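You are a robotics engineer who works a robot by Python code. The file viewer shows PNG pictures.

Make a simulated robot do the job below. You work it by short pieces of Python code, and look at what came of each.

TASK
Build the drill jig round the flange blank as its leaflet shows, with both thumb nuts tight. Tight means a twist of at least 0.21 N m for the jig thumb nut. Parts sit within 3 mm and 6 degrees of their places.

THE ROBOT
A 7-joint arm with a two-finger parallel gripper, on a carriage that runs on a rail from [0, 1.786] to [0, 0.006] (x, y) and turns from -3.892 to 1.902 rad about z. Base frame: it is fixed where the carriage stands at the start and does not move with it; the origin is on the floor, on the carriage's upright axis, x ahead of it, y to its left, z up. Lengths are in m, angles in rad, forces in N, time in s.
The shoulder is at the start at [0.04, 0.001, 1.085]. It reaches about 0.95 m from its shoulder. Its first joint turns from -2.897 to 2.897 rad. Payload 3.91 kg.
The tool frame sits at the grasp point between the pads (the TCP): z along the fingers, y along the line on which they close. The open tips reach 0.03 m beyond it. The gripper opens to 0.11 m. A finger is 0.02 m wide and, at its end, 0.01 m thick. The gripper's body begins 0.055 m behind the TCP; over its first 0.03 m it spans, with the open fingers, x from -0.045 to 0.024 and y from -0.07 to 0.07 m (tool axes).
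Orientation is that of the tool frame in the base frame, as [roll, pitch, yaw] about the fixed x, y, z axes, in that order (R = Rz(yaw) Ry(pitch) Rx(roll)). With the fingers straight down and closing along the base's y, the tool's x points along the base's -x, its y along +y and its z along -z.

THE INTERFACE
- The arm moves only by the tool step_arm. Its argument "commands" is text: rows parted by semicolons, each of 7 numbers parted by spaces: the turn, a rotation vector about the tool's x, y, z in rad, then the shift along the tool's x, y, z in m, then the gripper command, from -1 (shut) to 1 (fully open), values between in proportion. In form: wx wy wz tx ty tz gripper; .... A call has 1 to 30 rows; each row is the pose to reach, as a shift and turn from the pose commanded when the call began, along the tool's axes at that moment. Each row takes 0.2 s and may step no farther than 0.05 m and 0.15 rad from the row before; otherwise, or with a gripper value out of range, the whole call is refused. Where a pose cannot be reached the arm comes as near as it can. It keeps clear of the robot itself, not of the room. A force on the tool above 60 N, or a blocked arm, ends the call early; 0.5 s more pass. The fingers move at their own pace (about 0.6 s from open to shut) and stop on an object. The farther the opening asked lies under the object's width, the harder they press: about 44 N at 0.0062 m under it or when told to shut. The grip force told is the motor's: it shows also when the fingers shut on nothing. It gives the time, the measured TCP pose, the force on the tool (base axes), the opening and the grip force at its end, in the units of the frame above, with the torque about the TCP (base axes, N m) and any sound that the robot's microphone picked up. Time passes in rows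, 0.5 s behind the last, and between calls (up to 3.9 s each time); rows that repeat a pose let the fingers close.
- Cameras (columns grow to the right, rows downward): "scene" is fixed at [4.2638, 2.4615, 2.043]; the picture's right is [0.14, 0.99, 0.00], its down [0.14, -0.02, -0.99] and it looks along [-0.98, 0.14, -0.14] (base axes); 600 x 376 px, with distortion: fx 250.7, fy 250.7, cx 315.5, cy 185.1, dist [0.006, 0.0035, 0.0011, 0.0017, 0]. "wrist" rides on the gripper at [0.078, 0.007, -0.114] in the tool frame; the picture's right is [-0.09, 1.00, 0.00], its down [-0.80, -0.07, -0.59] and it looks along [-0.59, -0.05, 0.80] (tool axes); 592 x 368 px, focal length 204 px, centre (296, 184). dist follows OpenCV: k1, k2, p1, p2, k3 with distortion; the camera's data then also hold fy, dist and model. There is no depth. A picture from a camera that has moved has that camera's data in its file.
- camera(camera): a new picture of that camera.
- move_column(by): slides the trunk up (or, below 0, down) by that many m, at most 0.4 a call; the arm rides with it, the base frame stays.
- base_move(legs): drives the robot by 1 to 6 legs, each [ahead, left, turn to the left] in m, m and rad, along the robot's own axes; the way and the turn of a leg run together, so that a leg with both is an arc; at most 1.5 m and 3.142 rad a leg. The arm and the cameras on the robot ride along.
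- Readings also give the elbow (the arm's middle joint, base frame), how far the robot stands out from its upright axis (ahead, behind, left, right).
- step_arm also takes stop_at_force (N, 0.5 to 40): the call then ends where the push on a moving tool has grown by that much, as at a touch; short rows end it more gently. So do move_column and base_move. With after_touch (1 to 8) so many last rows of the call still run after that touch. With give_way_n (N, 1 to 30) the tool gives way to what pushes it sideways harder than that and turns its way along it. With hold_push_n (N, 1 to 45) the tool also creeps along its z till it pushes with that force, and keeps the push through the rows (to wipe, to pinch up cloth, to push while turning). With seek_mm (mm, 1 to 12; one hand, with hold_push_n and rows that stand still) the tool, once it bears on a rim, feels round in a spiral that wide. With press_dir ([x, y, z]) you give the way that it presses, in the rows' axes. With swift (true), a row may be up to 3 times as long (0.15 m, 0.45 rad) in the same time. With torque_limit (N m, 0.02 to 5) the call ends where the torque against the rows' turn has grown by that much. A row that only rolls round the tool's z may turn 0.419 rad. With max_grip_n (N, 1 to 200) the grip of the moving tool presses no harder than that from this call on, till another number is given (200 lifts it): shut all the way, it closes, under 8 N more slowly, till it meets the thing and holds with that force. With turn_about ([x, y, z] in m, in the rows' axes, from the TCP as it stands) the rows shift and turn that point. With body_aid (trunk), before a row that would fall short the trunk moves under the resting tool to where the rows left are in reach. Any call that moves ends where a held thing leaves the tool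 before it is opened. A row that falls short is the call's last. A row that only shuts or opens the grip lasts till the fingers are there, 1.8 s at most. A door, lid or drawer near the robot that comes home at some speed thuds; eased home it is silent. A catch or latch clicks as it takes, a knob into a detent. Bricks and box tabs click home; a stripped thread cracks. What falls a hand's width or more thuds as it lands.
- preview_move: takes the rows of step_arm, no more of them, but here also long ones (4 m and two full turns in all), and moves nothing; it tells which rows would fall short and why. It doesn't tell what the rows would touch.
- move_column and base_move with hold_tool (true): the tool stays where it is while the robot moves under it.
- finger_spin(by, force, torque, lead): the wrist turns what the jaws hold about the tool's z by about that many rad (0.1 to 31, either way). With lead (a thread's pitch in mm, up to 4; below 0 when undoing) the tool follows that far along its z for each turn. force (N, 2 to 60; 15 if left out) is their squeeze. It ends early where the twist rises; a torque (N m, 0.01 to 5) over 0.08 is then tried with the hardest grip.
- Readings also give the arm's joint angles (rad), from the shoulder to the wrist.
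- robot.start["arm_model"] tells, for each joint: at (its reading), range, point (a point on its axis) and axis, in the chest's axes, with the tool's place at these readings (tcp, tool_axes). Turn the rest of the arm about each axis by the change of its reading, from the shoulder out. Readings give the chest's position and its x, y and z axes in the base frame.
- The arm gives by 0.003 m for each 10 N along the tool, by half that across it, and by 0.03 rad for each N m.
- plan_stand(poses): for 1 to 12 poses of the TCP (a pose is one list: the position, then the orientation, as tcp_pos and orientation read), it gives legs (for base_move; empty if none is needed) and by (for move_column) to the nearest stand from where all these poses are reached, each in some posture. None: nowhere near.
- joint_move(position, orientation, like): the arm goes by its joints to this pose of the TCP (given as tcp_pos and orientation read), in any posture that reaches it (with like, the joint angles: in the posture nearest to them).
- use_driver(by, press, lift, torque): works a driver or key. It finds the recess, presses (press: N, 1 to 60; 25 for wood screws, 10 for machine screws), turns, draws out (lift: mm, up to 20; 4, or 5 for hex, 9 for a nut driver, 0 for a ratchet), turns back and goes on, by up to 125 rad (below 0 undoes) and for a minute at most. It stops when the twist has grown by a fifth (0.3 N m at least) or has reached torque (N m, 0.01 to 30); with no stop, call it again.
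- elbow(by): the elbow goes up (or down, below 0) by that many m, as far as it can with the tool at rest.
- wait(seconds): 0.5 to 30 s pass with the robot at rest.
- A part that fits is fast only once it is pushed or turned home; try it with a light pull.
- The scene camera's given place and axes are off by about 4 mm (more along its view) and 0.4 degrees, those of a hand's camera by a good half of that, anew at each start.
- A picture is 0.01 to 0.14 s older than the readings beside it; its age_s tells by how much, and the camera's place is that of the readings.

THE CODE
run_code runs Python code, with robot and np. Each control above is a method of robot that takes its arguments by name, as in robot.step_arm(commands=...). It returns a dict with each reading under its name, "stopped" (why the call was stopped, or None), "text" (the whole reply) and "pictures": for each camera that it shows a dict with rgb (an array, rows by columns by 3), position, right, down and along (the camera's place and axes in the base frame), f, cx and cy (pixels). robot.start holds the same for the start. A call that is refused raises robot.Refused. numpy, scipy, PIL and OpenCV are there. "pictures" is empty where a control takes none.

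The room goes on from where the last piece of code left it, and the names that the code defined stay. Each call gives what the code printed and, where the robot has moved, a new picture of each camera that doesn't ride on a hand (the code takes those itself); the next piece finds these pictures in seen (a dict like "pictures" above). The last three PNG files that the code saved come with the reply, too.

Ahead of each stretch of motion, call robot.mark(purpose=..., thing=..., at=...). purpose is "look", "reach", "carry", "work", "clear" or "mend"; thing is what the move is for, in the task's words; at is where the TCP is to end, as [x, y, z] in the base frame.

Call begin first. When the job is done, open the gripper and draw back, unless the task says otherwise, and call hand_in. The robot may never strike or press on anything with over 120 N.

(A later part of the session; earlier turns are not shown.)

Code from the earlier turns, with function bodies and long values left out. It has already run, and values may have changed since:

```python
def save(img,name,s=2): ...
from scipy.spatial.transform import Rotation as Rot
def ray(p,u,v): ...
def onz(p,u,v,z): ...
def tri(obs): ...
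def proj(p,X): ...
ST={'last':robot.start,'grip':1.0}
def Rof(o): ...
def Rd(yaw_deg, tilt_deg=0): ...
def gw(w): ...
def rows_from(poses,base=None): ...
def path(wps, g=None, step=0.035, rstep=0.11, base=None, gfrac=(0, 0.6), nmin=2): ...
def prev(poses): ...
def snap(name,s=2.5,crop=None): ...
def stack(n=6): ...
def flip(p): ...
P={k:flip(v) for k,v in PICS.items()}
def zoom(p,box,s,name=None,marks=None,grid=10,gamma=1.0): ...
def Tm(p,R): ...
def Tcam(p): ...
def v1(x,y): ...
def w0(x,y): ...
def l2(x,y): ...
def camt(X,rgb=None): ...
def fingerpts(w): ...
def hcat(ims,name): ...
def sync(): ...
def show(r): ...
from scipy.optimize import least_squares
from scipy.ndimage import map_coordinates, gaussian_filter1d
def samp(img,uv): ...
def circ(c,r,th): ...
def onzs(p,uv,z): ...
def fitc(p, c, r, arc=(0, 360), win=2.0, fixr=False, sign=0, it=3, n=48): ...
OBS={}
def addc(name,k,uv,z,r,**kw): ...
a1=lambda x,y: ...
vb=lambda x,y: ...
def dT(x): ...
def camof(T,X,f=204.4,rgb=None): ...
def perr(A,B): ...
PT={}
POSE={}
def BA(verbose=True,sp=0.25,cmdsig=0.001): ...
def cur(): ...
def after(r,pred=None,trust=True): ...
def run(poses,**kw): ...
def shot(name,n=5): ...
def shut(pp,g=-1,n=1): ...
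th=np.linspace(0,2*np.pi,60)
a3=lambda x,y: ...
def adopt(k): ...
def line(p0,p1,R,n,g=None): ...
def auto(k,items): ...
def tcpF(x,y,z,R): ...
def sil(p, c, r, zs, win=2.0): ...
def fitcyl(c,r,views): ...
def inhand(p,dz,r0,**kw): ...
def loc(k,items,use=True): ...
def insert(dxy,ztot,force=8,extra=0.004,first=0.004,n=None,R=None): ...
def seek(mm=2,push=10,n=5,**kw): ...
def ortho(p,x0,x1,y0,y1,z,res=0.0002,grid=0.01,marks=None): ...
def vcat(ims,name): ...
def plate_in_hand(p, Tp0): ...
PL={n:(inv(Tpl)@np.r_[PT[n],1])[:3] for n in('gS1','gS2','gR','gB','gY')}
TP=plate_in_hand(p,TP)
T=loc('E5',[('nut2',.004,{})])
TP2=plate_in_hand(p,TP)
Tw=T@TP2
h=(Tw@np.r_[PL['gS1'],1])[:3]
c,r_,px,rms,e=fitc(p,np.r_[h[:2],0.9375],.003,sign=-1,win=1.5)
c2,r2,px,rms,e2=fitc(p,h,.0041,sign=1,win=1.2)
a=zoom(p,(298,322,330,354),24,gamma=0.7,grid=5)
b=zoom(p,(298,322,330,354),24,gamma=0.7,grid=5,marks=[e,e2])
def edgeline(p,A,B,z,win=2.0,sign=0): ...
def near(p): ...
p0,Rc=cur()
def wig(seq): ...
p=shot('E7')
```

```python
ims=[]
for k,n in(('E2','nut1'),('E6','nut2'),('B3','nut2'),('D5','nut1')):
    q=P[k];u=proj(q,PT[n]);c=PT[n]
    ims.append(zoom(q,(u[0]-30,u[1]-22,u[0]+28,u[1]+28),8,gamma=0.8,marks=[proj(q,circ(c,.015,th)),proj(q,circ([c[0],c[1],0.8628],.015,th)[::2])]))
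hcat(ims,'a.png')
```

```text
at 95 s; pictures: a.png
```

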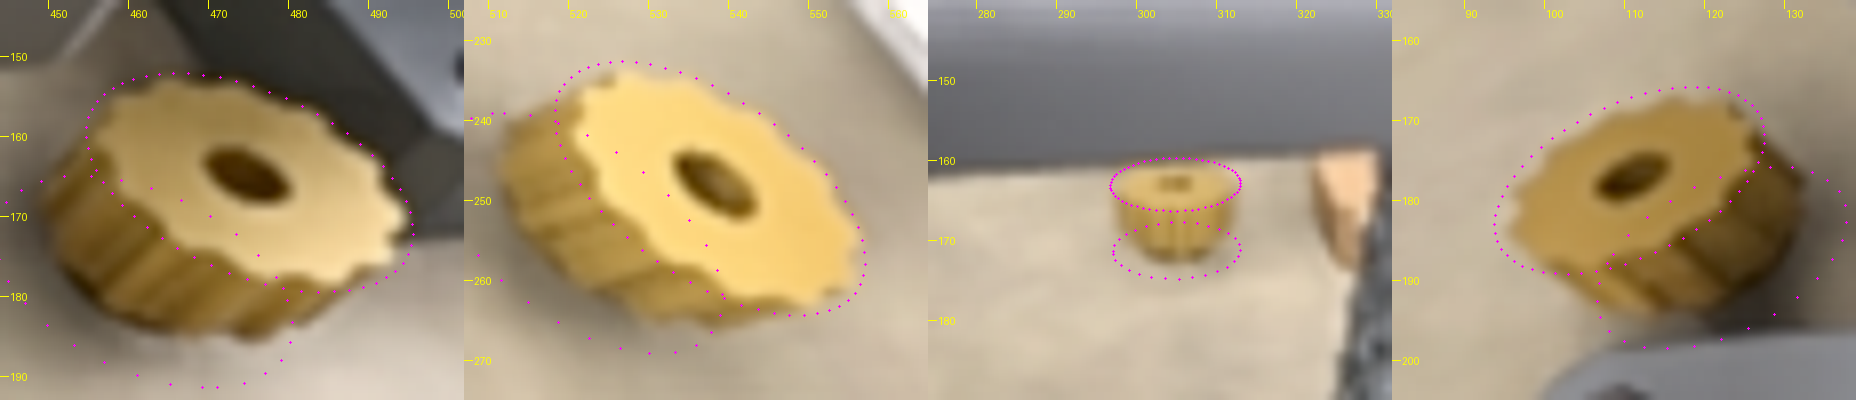

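```python
def release(w,dz=0.0):
    p0,Rc=cur();r=robot.step_arm(commands=rows_from([(p0+[0,0,dz],Rc,gw(w))]));ST['grip']=gw(w)
    return after(r,None)
p0,Rc=cur()
robot.mark(purpose='clear',thing='green bush plate',at=list(p0+[0,0,0.04]))
r=release(0.074,0.002)
p0,Rc=cur();n1=PT['nut1'].copy()
robot.mark(purpose='reach',thing='thumb nut',at=[n1[0],n1[1],0.8975])
r=run(path([(p0+[0.001,-0.001,0.028],Rd(181)),([0.645,0.175,0.99],Rd(220)),([0.695,0.147,0.965],Rd(262)),([n1[0],n1[1],0.93],Rd(270))],g=gw(0.046),step=0.03,rstep=0.13,gfrac=(0.35,0.75)))
p=shot('F1');zoom(p,(100,140,592,368),3,'a.png',grid=20,marks=[proj(p,PT[n]) for n in('sc1','sc2','sc3','sc4','st1','st2','red','yel','nut1')])
```

```text
t 95.6 est [0.5951 0.2209 0.9477] meas [0.5951 0.2209 0.9477] rpy [-179.93   -0.07  179.83] F [-0.8, -1.3, 0.5] M [-0.04, -0.01, -0.03] w 0.0746 0.1 stopped None
   > joints allow a turn about the tool's z of: [3.316, -4.014]
t 98.9 est [0.7018 0.1491 0.9311] meas [0.7019 0.1492 0.9315] rpy [180.     0.02 -89.88] F [-0.5, 0.4, 0.3] M [0.0, 0.01, 0.01] w 0.0462 0.1 stopped None
   > joints allow a turn about the tool's z of: [4.538, -2.094]
at 99 s; pictures: scene, a.png
```

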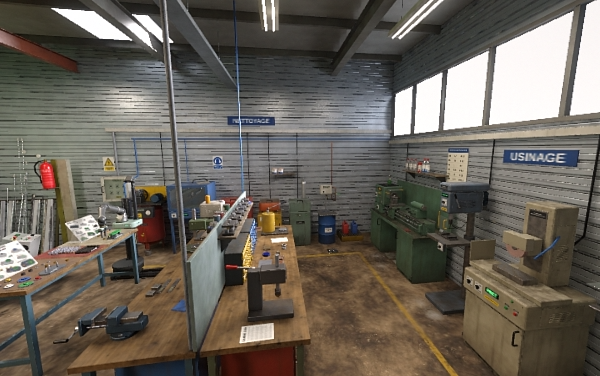

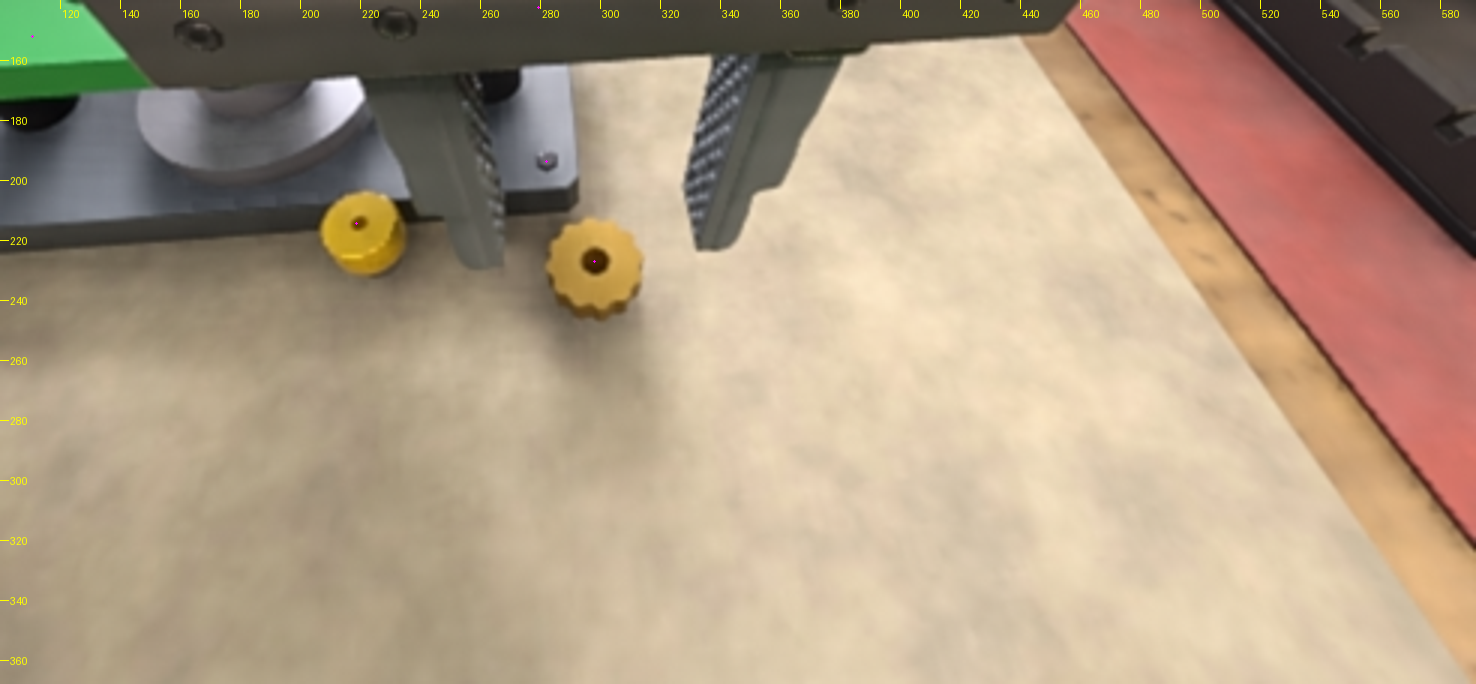

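```python
auto('F1',[('nut1',.0038,{}),('yel',.002,dict(win=1.5)),('sc1',.0036,{})])
def rebuild():
    BA(False)
    for k in POSE: P[k]['T']=POSE[k]
rebuild();print(POSE['F1'][:3,3],{n:PT[n] for n in('nut1','yel','st1','st2','hole')})
adopt('F1');n1=PT['nut1'].copy()
r=run(shut(path([([n1[0],n1[1],0.8975],Rd(270))],step=0.018)))
p=shot('F2');oN=inhand(p,n1[2]-ST['p'][2],.0038,sign=1)
zoom(p,(230,150,370,270),8,'a.png',gamma=0.9,marks=[proj(p,circ(n1,.0038,th))])
```

```text
nut1 F1 [0.7016 0.1489 0.8796] 7.9 px [298.47 227.04] from [298.1 227.3] 0.09
yel F1 [0.6357 0.1628 0.8865] 4.4 px [219.76 214.42] from [219.  214.6] 0.09
sc1 F1 [0.6895 0.1842 0.8791] 7.0 px [282.48 193.94] from [282.1 193.7] 0.29
X [ 0.0738  0.0085 -0.1105] rot [ 0.0006  0.0016 -0.0019] pad [0.0009 0.0096] rms 0.08998481209403222
bad {}
[0.7014 0.1489 0.9314] {'nut1': array([0.7013, 0.1488, 0.8797]), 'yel': array([0.6351, 0.1627, 0.8865]), 'st1': array([0.6712, 0.2203, 0.9375]), 'st2': array([0.5191, 0.2205, 0.9375]), 'hole': array([0.5953, 0.2209, 0.8786])}
t 100.4 est [0.7011 0.1489 0.8976] meas [0.7005 0.1492 0.8977] rpy [179.91  -0.02 -89.89] F [0.2, -0.2, 0.2] M [0.0, 0.01, 0.01] w 0.0267 44.1 stopped None
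   > joints allow a turn about the tool's z of: [4.712, -2.094]
in hand [ 0.42  0.12 17.9 ] 8.07 0.1
at 100 s; pictures: scene, a.png
```

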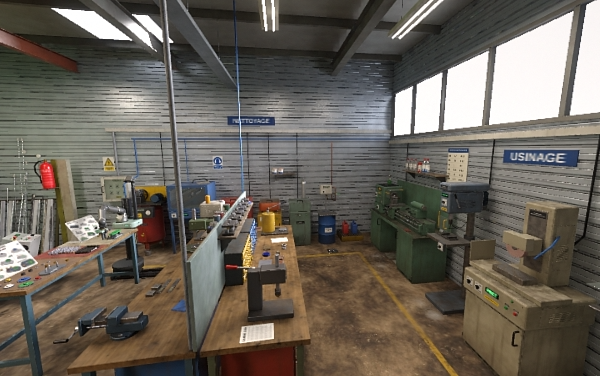

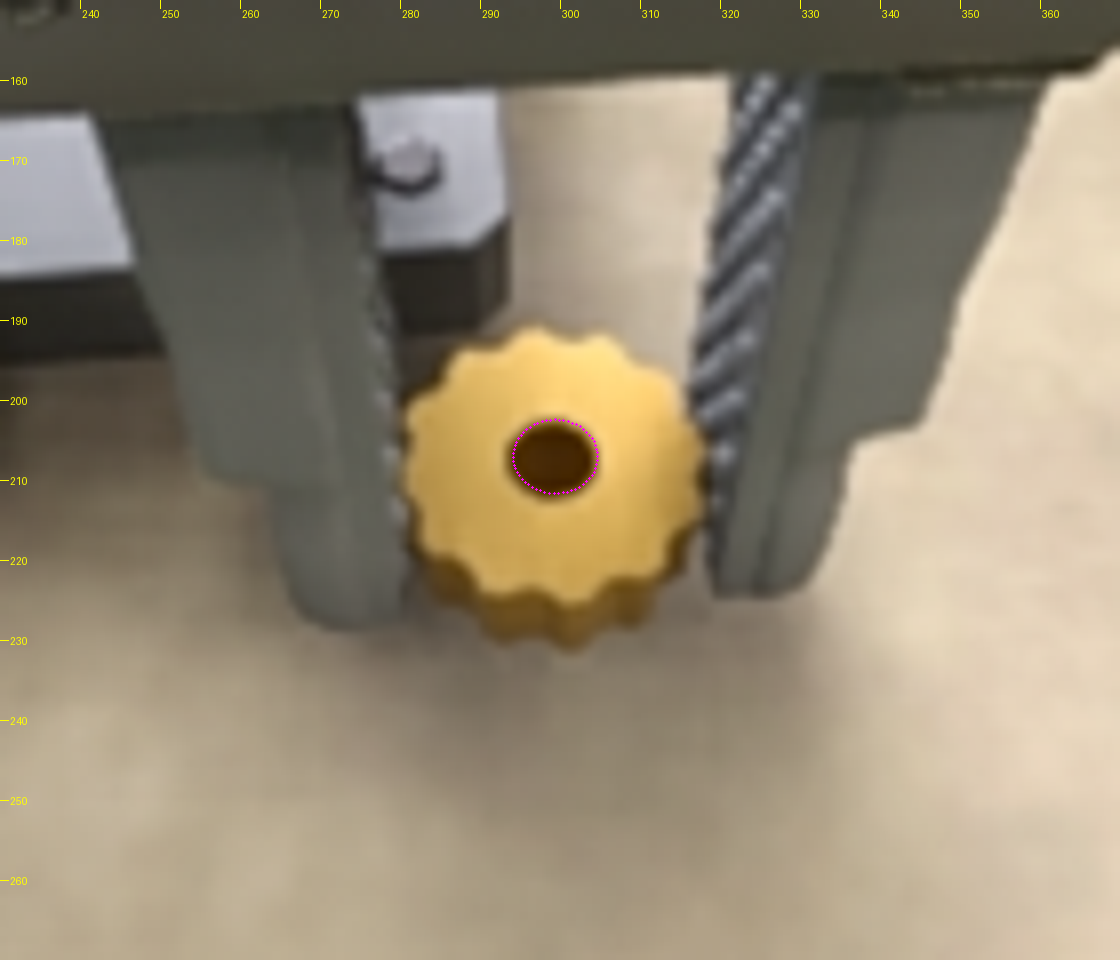

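```python
S1=np.array([0.6712,0.2205])
robot.mark(purpose='carry',thing='thumb nut',at=[S1[0],S1[1],0.971])
RN=Rd(340);t=np.r_[S1,0.978]-RN.apply(np.r_[oN[:2],0])
r=run(path([([0.701,0.15,0.935],Rd(277)),([0.692,0.175,0.982],Rd(305)),([0.675,0.213,0.988],Rd(333)),(t,RN)],step=0.025,rstep=0.125))
p=shot('F3')
Tj=Tm([0.5951,0.2206,0.9285],Rot.from_euler('z',179.92,degrees=True))
for n,m in(('jR','gR'),('jB','gB'),('jY','gY')): PT[n]=(Tj@np.r_[PL[m],1])[:3]
zoom(p,(100,140,500,368),4,'a.png',grid=20,marks=[proj(p,PT[n]) for n in('sc1','sc2','sc3','sc4','st1','st2','red','yel','jR','jB','jY')])
```

```text
t 103.2 est [0.6713 0.2217 0.9774] meas [0.6715 0.2222 0.9772] rpy [-179.99   -0.17  -19.99] F [-0.1, -0.1, -0.5] M [-0.02, 0.01, -0.01] w 0.0267 44.3 stopped None
   > joints allow a turn about the tool's z of: [5.585, -1.047]
at 103 s; pictures: scene, a.png
```

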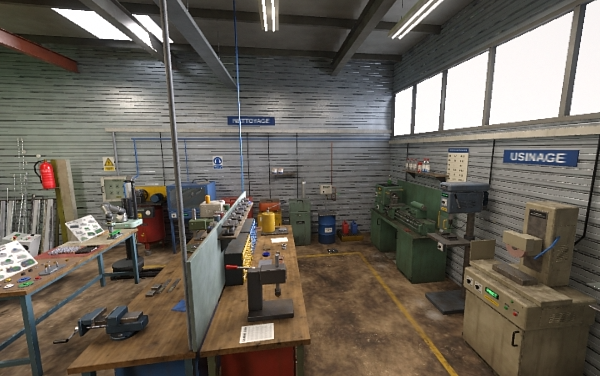

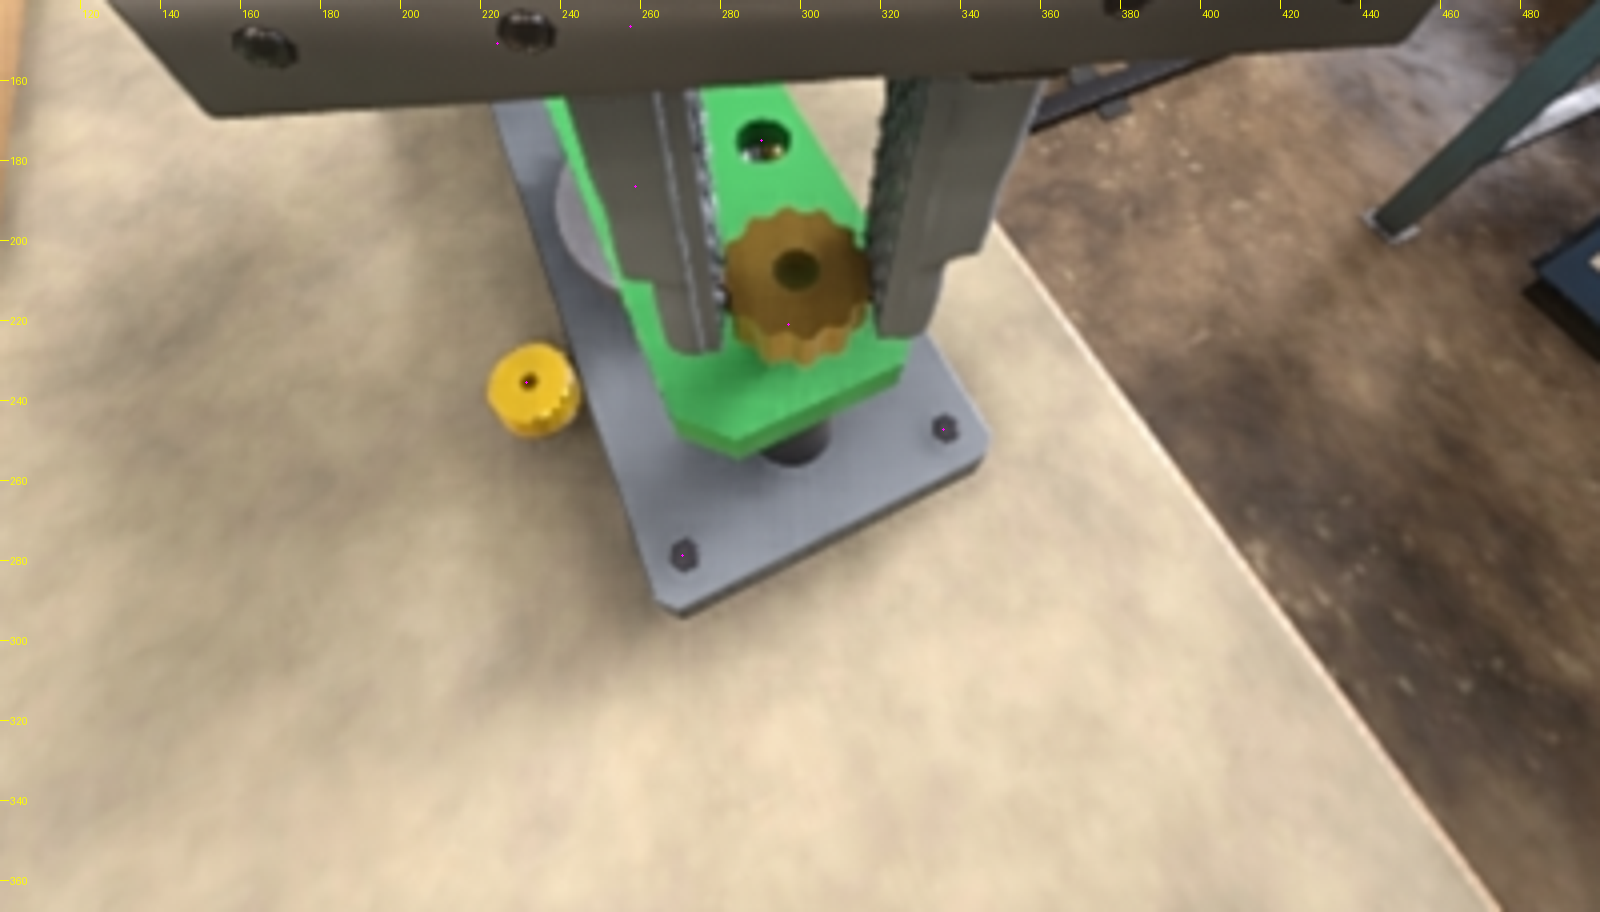

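```python
T=loc('F3',[('sc1',.0036,{}),('sc3',.0036,{}),('yel',.002,dict(win=1.5)),('jY',.007,dict(sign=0,win=1.5))])
oN=inhand(P['F3'],-0.0179,.004,sign=1)
b=T[:3,3]+T[:3,:3]@np.r_[oN[:2],0.0348];print(b)
r=insert(S1-b[:2],b[2]-0.9375,force=5,extra=0.008,first=0.002,n=5)
p=shot('F4');T=loc('F4',[('sc1',.0036,{}),('sc3',.0036,{}),('yel',.002,dict(win=1.5))]);print(T[:3,3]+T[:3,:3]@np.r_[oN[:2],0.0348])
zoom(p,(210,150,370,300),7,'a.png')
```

```text
sc1 F3 [0.6894 0.185  0.8791] 7.0 px [271.2 278.9] from [270.6 279. ] 0.22
sc3 F3 [0.6894 0.2569 0.8791] 7.0 px [336.38 247.2 ] from [335.8 247.5] 0.23
yel F3 [0.6352 0.1634 0.8865] 4.2 px [232.29 235.45] from [231.6 235.6] 0.1
jY F3 [0.6189 0.2379 0.9285] 13.6 px [290.86 175.09] from [290.3 175.2] 0.38
loc F3 [-0.08 -0.57  0.03 -0.15  0.04 -0.07] [0.6712 0.2211 0.9775] res px [ 0.1 -0.1 -0.   0.1 -0.1  0.   0.  -0. ]
in hand [ 0.43  0.09 17.9 ] 8.36 0.11
[0.6717 0.2209 0.9427]
seat z 0.9722985527045637
t 105.1 est [0.6699 0.2207 0.9691] meas [0.6699 0.2207 0.9691] rpy [179.98  -0.22 -20.11] F [0.2, -0.2, 0.8] M [-0.01, -0.02, -0.02] w 0.0267 44.2 stopped stopped in row 6: the force on the tool changed by as much as was asked; the commanded pose now lies on the row's line, as far along as the tool got
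   > joints allow a turn about the tool's z of: [5.76, -1.047]
   > stopped in row 6: the force on the tool changed by as much as was asked; the commanded pose now lies on the row's line, as far along as the tool got
sc1 F4 [0.688  0.1845 0.8791] 7.2 px [270.97 276.61] from [271.4 277.9] 0.14
sc3 F4 [0.6881 0.2564 0.8791] 7.0 px [338.26 244.02] from [338.7 245.2] 0.15
yel F4 [0.6339 0.1628 0.8865] 4.2 px [230.61 232.11] from [230.8 233.2] 0.12
loc F4 [ 1.12 -0.09 -0.22 -0.05 -0.09 -0.05] [0.6711 0.2206 0.9689] res px [ 0.1  0.  -0.   0.1 -0.  -0. ]
[0.6716 0.2203 0.9341]
at 105 s; pictures: scene, a.png
```

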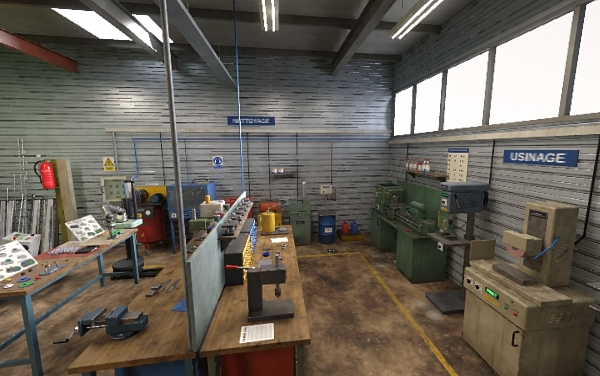

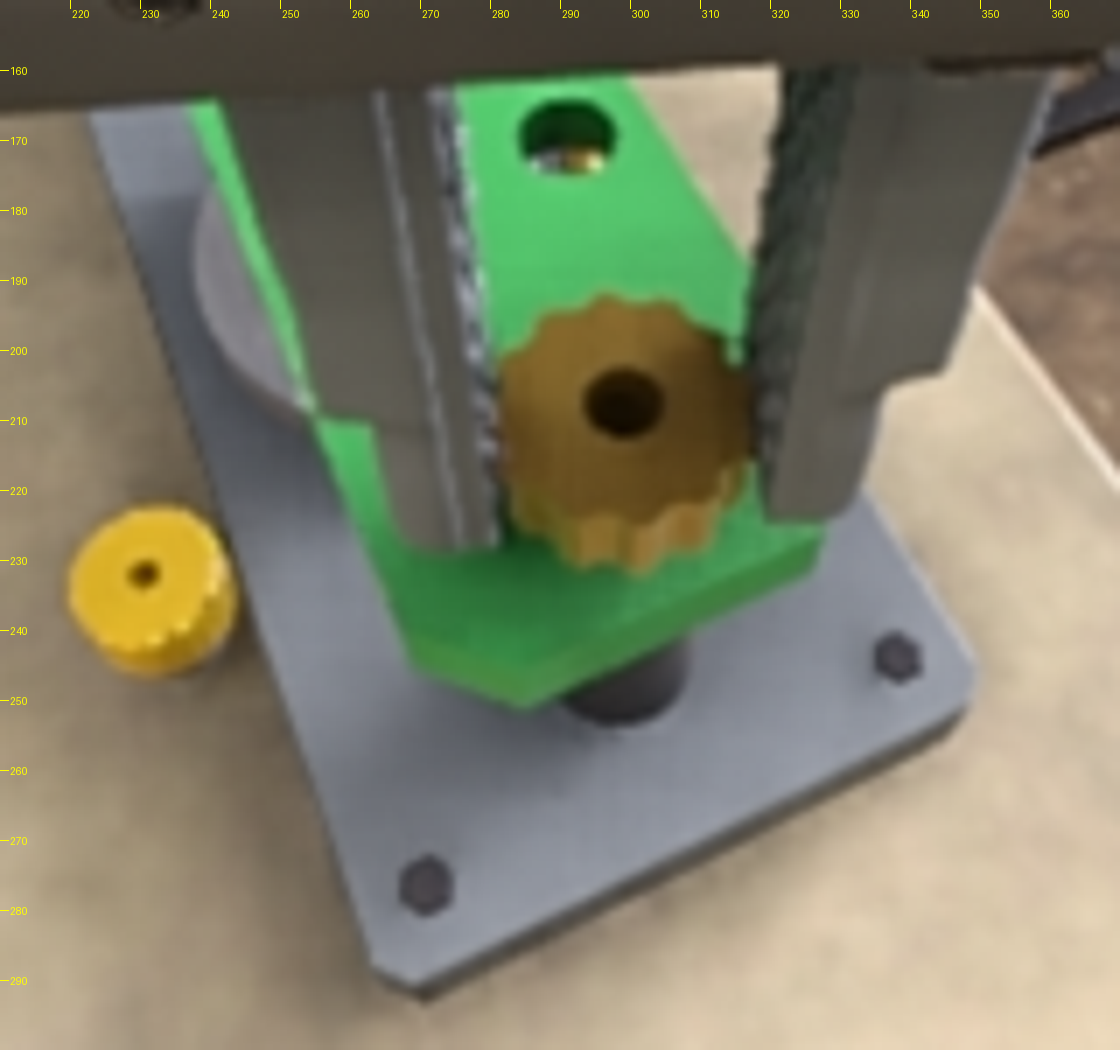

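```python
robot.mark(purpose='work',thing='thumb nut',at=[S1[0],S1[1],0.9635])
def twist(ang,step=0.3,**kw):
    n=int(np.ceil(abs(ang)/step));g=ST['grip']
    cmd='; '.join('0 0 %.4f 0 0 0 %.3f'%(ang*(i+1)/n,g) for i in range(n))
    p0,Rc=cur();r=robot.step_arm(commands=cmd,**kw)
    return after(r,(p0,Rc*Rot.from_rotvec([0,0,ang])),trust=False)
try:
    r=twist(4.19,hold_push_n=5,torque_limit=0.3,turn_about=[0.0004,0.0001,0])
except robot.Refused as ex:
    print('refused',ex);r=twist(4.19,hold_push_n=5,torque_limit=0.3)
p=shot('F5');zoom(p,(150,150,550,330),4,'a.png',grid=20,marks=[proj(p,PT[n]) for n in('sc1','sc2','sc3','sc4','st1','st2','red','yel','jR','jB','jY')])
```

```text
t 108.3 est [0.6723 0.2199 0.9675] meas [0.6723 0.2199 0.9675] rpy [179.97   0.02 100.15] F [0.5, 0.4, 3.2] M [-0.01, 0.07, 0.04] w 0.0267 43.8 stopped None
   > joints allow a turn about the tool's z of: [1.571, -5.236]
at 108 s; pictures: scene, a.png
```

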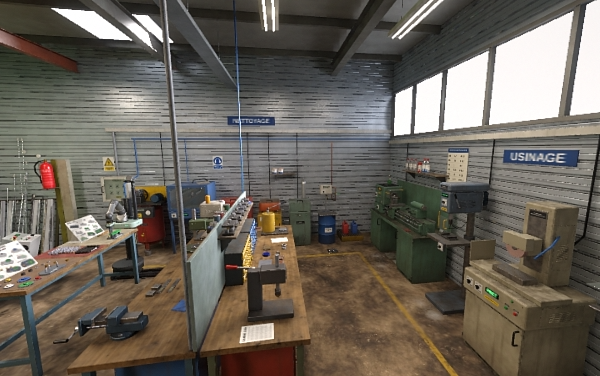

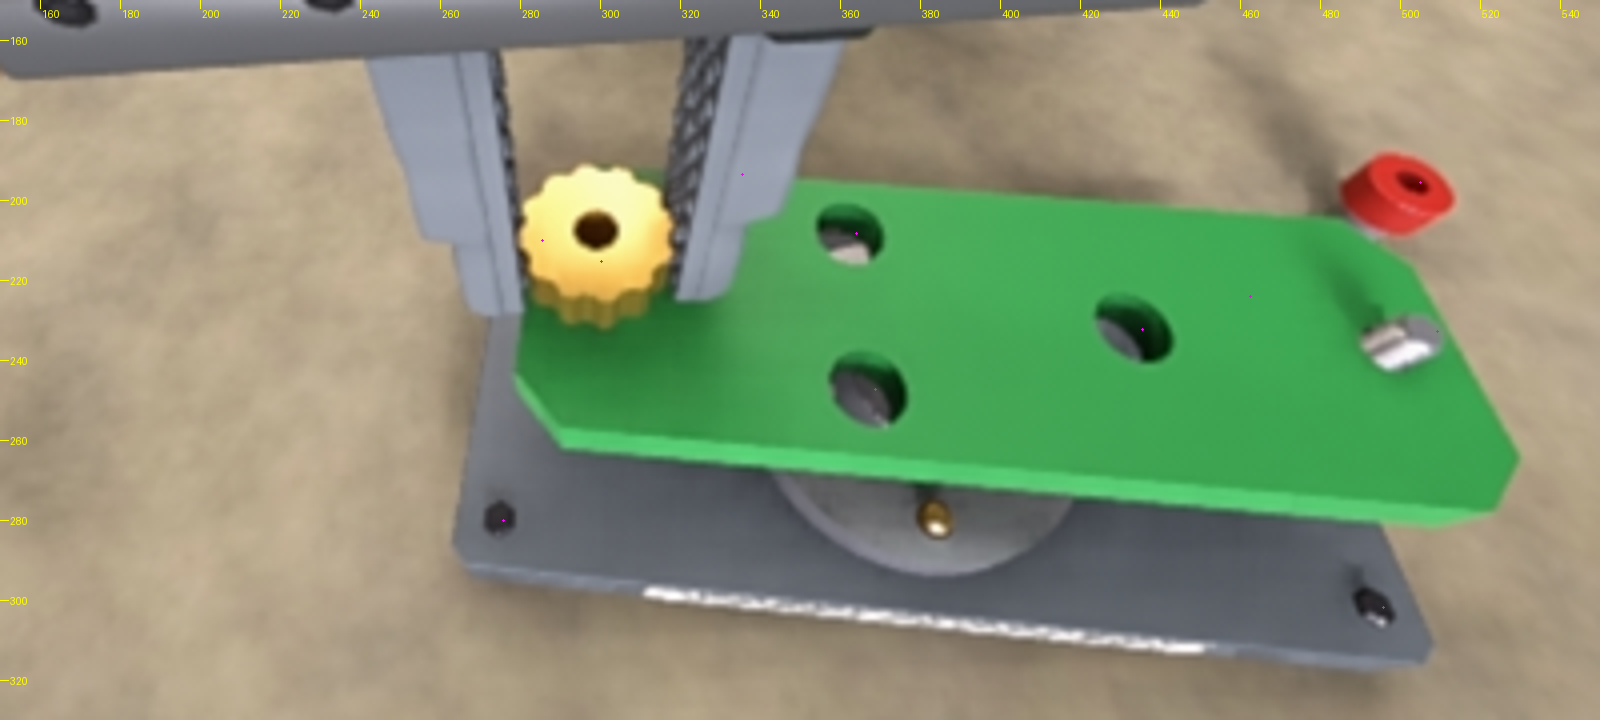

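```python
JH=[(n,.007,dict(sign=0,win=2.2)) for n in('jR','jB','jY')]
T=loc('F5',[('sc3',.0036,{}),('sc4',.0036,{}),('red',.0036,{})]+JH)
oN2=inhand(P['F5'],-0.0179,.004,sign=1)
print(T[:3,3]+T[:3,:3]@np.r_[oN2[:2],0.0348])
```

```text
sc3 F5 [0.6903 0.2559 0.8791] 7.0 px [274.91 279.57] from [275.9 280. ] 0.34
sc4 F5 [0.503  0.256  0.8791] 7.1 px [493.51 301.45] from [496. 302.] 0.62
red F5 [0.4491 0.1485 0.8866] 7.4 px [503.12 195.62] from [505.1 195.6] 0.1
jR F5 [0.5676 0.2203 0.9285] 14.0 px [433.4  231.76] from [435.5 232.5] 0.14
jB F5 [0.6202 0.2041 0.9285] 14.1 px [362.51 208.11] from [364.2 208.5] 0.29
jY F5 [0.6201 0.237  0.9285] 14.1 px [367.05 246.87] from [368.9 247.5] 0.25
loc F5 [-1.11  0.54  0.62 -0.28  0.52 -0.03] [0.6712 0.2204 0.9681] res px [-0.1 -0.1  0.1 -0.2  0.1 -0.1 -0.1  0.3  0.   0.1  0.   0.1]
in hand [ 0.53  0.08 17.9 ] 7.84 0.1
[0.6711 0.221  0.9333]
at 108 s; pictures: none, as the robot has not moved
```

```python
r=robot.finger_spin(by=31,force=15,torque=0.3,lead=1.25);after(r);print(r['text'])
ST['grip']=gw(r['width'])
p=shot('F6');zoom(p,(100,150,550,368),3,'a.png',grid=20,marks=[proj(p,PT[n]) for n in('sc1','sc2','sc3','sc4','st1','st2','red','yel','jR','jB','jY')])
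```

```text
t 174.4 est [0.6709 0.2205 0.9647] meas [0.6709 0.2205 0.9647] rpy [179.85  -0.3   29.57] F [0.7, 0.0, -1.0] M [0.04, 0.01, -0.01] w 0.0424 0.1 stopped None
   > mean force: [0.07, -0.11, -0.11]
   > fingers rolled: 20.071
   > strokes: 7
t: 174.4
tcp_pos: [0.6715, 0.2206, 0.965]
orientation: [3.14, -0.005, 0.515]
ft_force: [0.7, 0.0, -1.0]
mean force: [0.07, -0.11, -0.11]
moment: [0.04, 0.01, -0.01]
width: 0.0424
finger_force: 0.1
joint angles: [-0.571, 0.963, -0.475, 1.087, 0.417, 1.175, 2.744]
elbow: [0.329, 0.166, 1.2742]
trunk travel left (down, up): [-0.53, 0.06]
robot x, y, heading: [0.0043, 0.0025, 0.002]
stands out: [0.768, 0.209, 1.994, 0.209]
chest position: [0.0002, 0.0006, 1.0857]
chest axes: [[1.0, 0.0, 0.0], [0.0, 1.0, 0.0], [0.0, 0.0, 1.0]]
fingers rolled: 20.071
strokes: 7
at 174 s; pictures: scene, a.png
```

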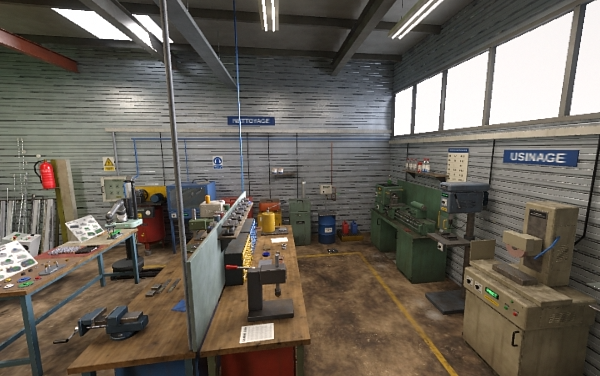

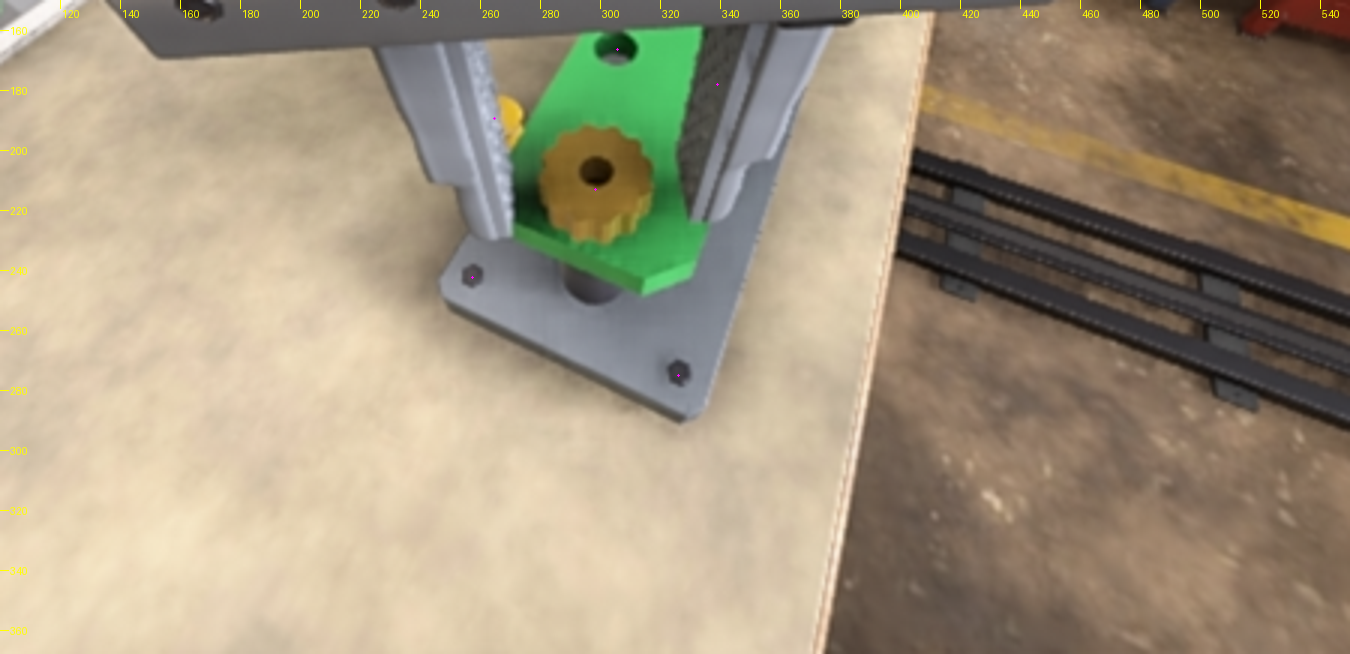

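```python
r=robot.finger_spin(by=12,force=15,torque=0.3,lead=1.25);after(r)
ST['grip']=gw(r['width'])
p=shot('F7');zoom(p,(100,150,550,368),3,'a.png',grid=20,marks=[proj(p,PT[n]) for n in('sc1','sc2','sc3','sc4','st1','st2','red','yel','jR','jB','jY')])
```

```text
t 208.8 est [0.6711 0.2214 0.9636] meas [0.6711 0.2214 0.9636] rpy [-179.93    0.28  122.53] F [0.9, -0.4, -0.1] M [0.0, 0.0, 0.0] w 0.0424 0.0 stopped the twist at the wrist rose to the torque asked for
   > mean force: [-0.27, 0.09, -0.12]
   > fingers rolled: 4.608
   > strokes: 4
   > stopped: the twist at the wrist rose to the torque asked for
at 209 s; pictures: scene, a.png
```

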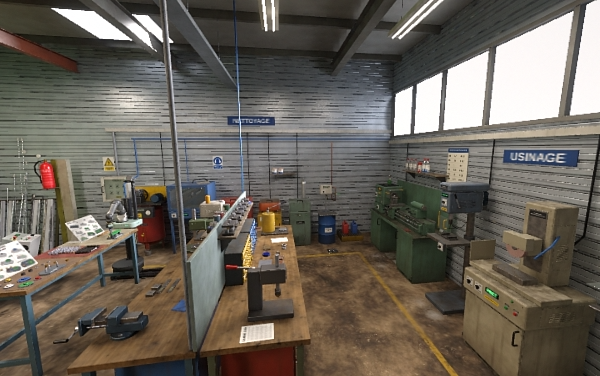

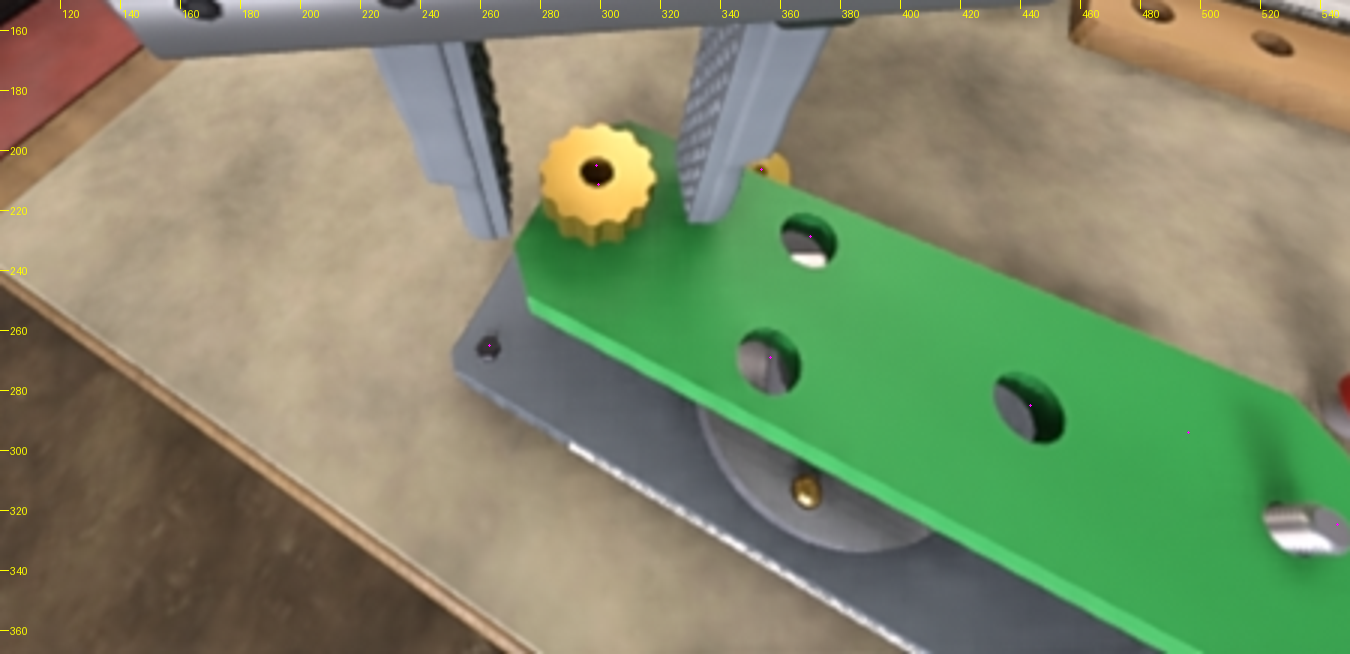

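```python
T=loc('F7',[('sc3',.0036,{}),('r1',.008,{}),('r2',.007,{})]+JH)
p0,Rc=cur();n2=PT['nut2'].copy()
robot.mark(purpose='reach',thing='second thumb nut',at=[n2[0],n2[1],0.8975])
r=run(path([(p0+[-0.001,-0.002,0.028],Rd(124)),([0.635,0.13,1.0],Rd(147)),([0.575,0.02,0.965],Rd(175)),([n2[0],n2[1],0.93],Rd(180))],g=gw(0.044),step=0.035,rstep=0.12))
p=shot('G1');zoom(p,(100,140,592,368),3,'a.png',grid=20,marks=[proj(p,PT[n]) for n in('nut2','r1','r2','yel')])
```

```text
sc3 F7 [0.6891 0.2568 0.8791] 6.9 px [262.98 265.79] from [263.1 265.1] 0.37
r1 F7 [ 0.5061 -0.0027  0.8791] 16.5 px [484.3 153.1] from [484.9 152.6] 0.14
r2 F7 [ 0.4615 -0.0028  0.8791] 14.6 px [524.13 164.53] from [525.  164.2] 0.16
jR F7 [0.5664 0.2212 0.9285] 14.1 px [442.97 285.55] from [443.4 285. ] 0.15
jB F7 [0.6189 0.2051 0.9285] 14.2 px [369.66 229.66] from [370.1 228.8] 0.32
jY F7 [0.6189 0.2381 0.9285] 14.3 px [356.29 270.2 ] from [356.8 269.3] 0.18
loc F7 [-0.   -0.44  0.61 -0.26  0.12 -1.08] [0.6711 0.2209 0.9642] res px [-0.1 -0.   0.  -0.   0.1  0.1 -0.2  0.2  0.  -0.1  0.1 -0.1]
t 211.4 est [ 0.565  -0.0039  0.9291] meas [ 0.5649 -0.0043  0.9287] rpy [179.95   0.18 179.97] F [0.2, 0.3, 0.7] M [-0.03, 0.01, 0.04] w 0.0433 0.1 stopped None
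   > joints allow a turn about the tool's z of: [3.84, -3.84]
at 211 s; pictures: scene, a.png
```

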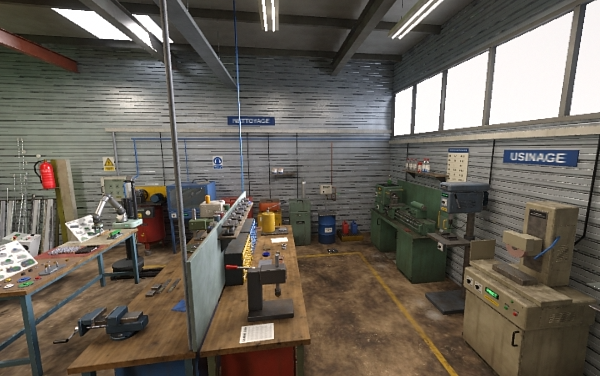

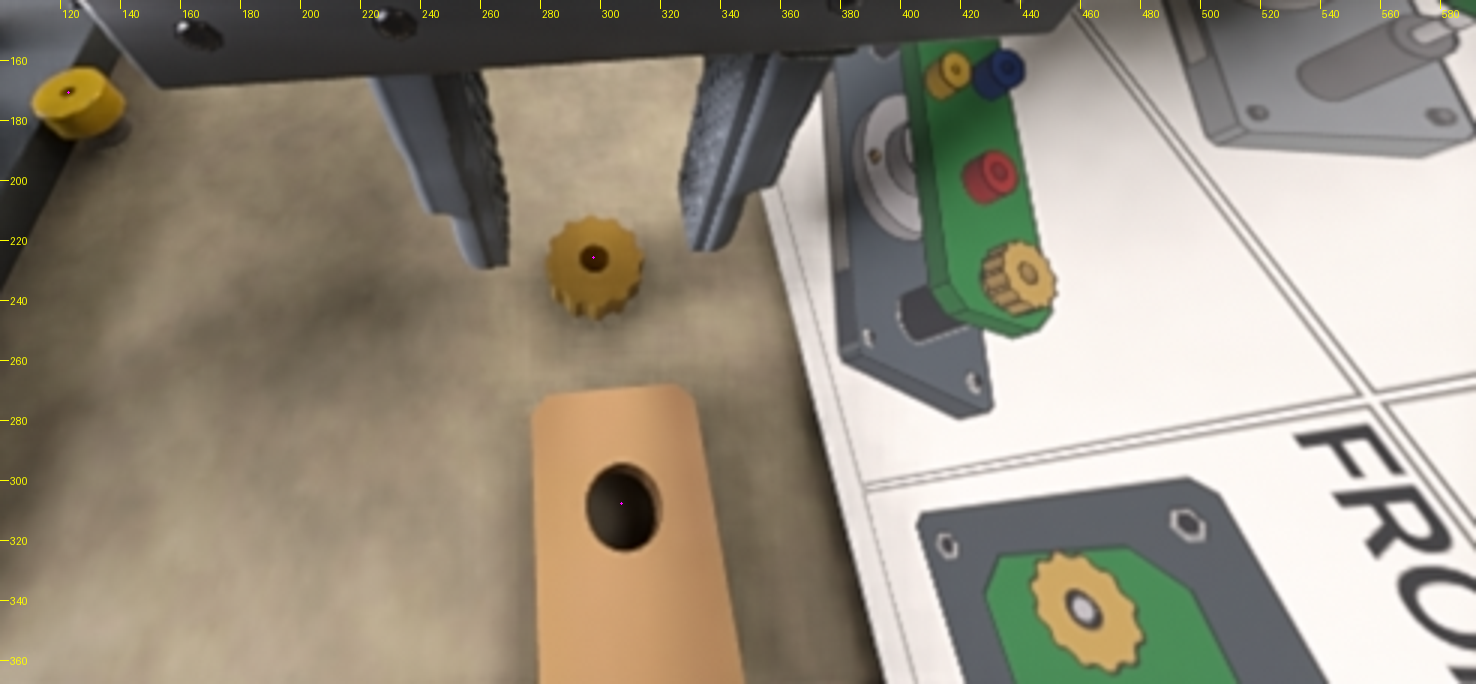

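```python
T=loc('G1',[('nut2',.004,{}),('r1',.008,{}),('yel',.002,dict(win=1.5))])
n2=onz(P['G1'],*OBS[('nut2','G1')],0.8797);print(n2)
r=run(shut(path([([n2[0],n2[1],0.8975],Rd(180))],step=0.018)))
p=shot('G2');oN=inhand(p,n2[2]-ST['p'][2],.004,sign=1)
zoom(p,(230,150,370,270),8,'a.png',gamma=0.9,marks=[proj(p,circ(n2,.0038,th))])
RN=Rd(340);S2=np.array([0.5191,0.2206]);t=np.r_[S2,0.978]-RN.apply(np.r_[oN[:2],0])
pp=path([([0.564,0.0,0.93],Rd(186)),([0.545,0.09,0.985],Rd(255)),([0.522,0.205,0.99],Rd(328)),(t,RN)],step=0.03,rstep=0.13);prev(pp)
```

```text
nut2 G1 [ 0.5647 -0.0033  0.8797] 8.2 px [298.11 226.22] from [297.7 225.8] 0.08
r1 G1 [ 0.5049 -0.0045  0.8791] 17.0 px [308.  308.6] from [307.3 307.8] 0.2
yel G1 [0.6353 0.1631 0.8865] 4.2 px [122.56 170.61] from [122.9 170.7] 0.1
loc G1 [ 0.55  0.33 -0.54 -0.25  0.06 -0.01] [ 0.5655 -0.0036  0.9286] res px [ 0.  -0.1 -0.1  0.   0.1  0.1]
[ 0.565  -0.003   0.8797]
t 213.4 est [ 0.5648 -0.0027  0.8979] meas [ 0.5642 -0.002   0.8992] rpy [180.     0.16 179.91] F [-1.1, -0.2, 0.4] M [0.01, 0.02, -0.03] w 0.0268 43.9 stopped None
   > joints allow a turn about the tool's z of: [3.84, -3.84]
in hand [-0.21  0.12 18.23] 8.24 0.1
23 every row is in reach
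at 213 s; pictures: scene, a.png
```

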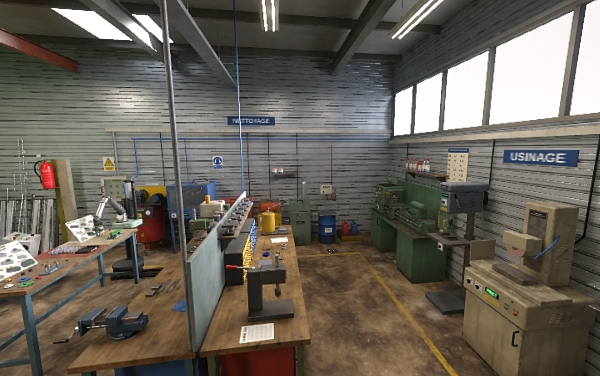

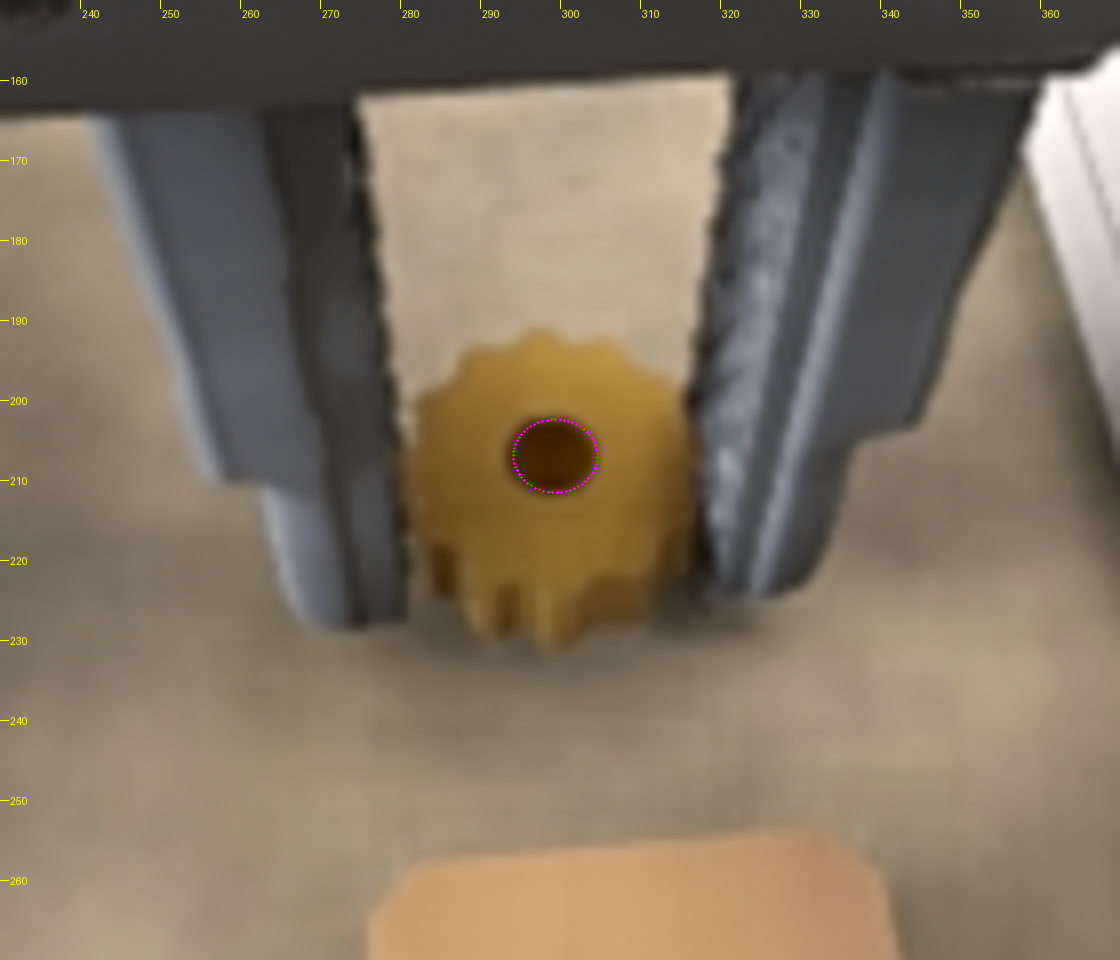

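```python
robot.mark(purpose='carry',thing='second thumb nut',at=[S2[0],S2[1],0.969])
r=run(pp)
p=shot('G3')
T=loc('G3',[('red',.0036,{})]+JH)
oN=inhand(p,-0.0182,.004,sign=1)
b=T[:3,3]+T[:3,:3]@np.r_[oN[:2],0.0351];print(b)
zoom(p,(100,140,500,368),4,'a.png',grid=20,marks=[proj(p,PT[n]) for n in('sc1','sc2','sc3','sc4','st1','st2','red','yel','jR','jB','jY')])
```

```text
t 218.4 est [0.5194 0.2217 0.9784] meas [0.5194 0.2222 0.9786] rpy [179.92  -0.06 -20.01] F [0.0, -0.1, -0.7] M [0.01, -0.01, -0.03] w 0.0268 43.4 stopped None
   > joints allow a turn about the tool's z of: [6.109, -1.396]
red G3 [0.4471 0.1484 0.8866] 7.3 px [211.05 213.23] from [210.9 213.1] 0.11
jR G3 [0.5664 0.2205 0.9285] 14.1 px [325.1  281.28] from [325.3 280.8] 0.15
jY G3 [0.619  0.2372 0.9285] 14.2 px [392.63 354.42] from [392.6 354. ] 0.29
loc G3 [-0.18  0.09  0.17 -0.09 -0.02  0.27] [0.5192 0.2218 0.9786] res px [-0.1  0.1  0.2 -0.1 -0.1  0. ]
in hand [-0.17  0.06 18.2 ] 8.31 0.11
[0.519  0.2218 0.9435]
at 218 s; pictures: scene, a.png
```

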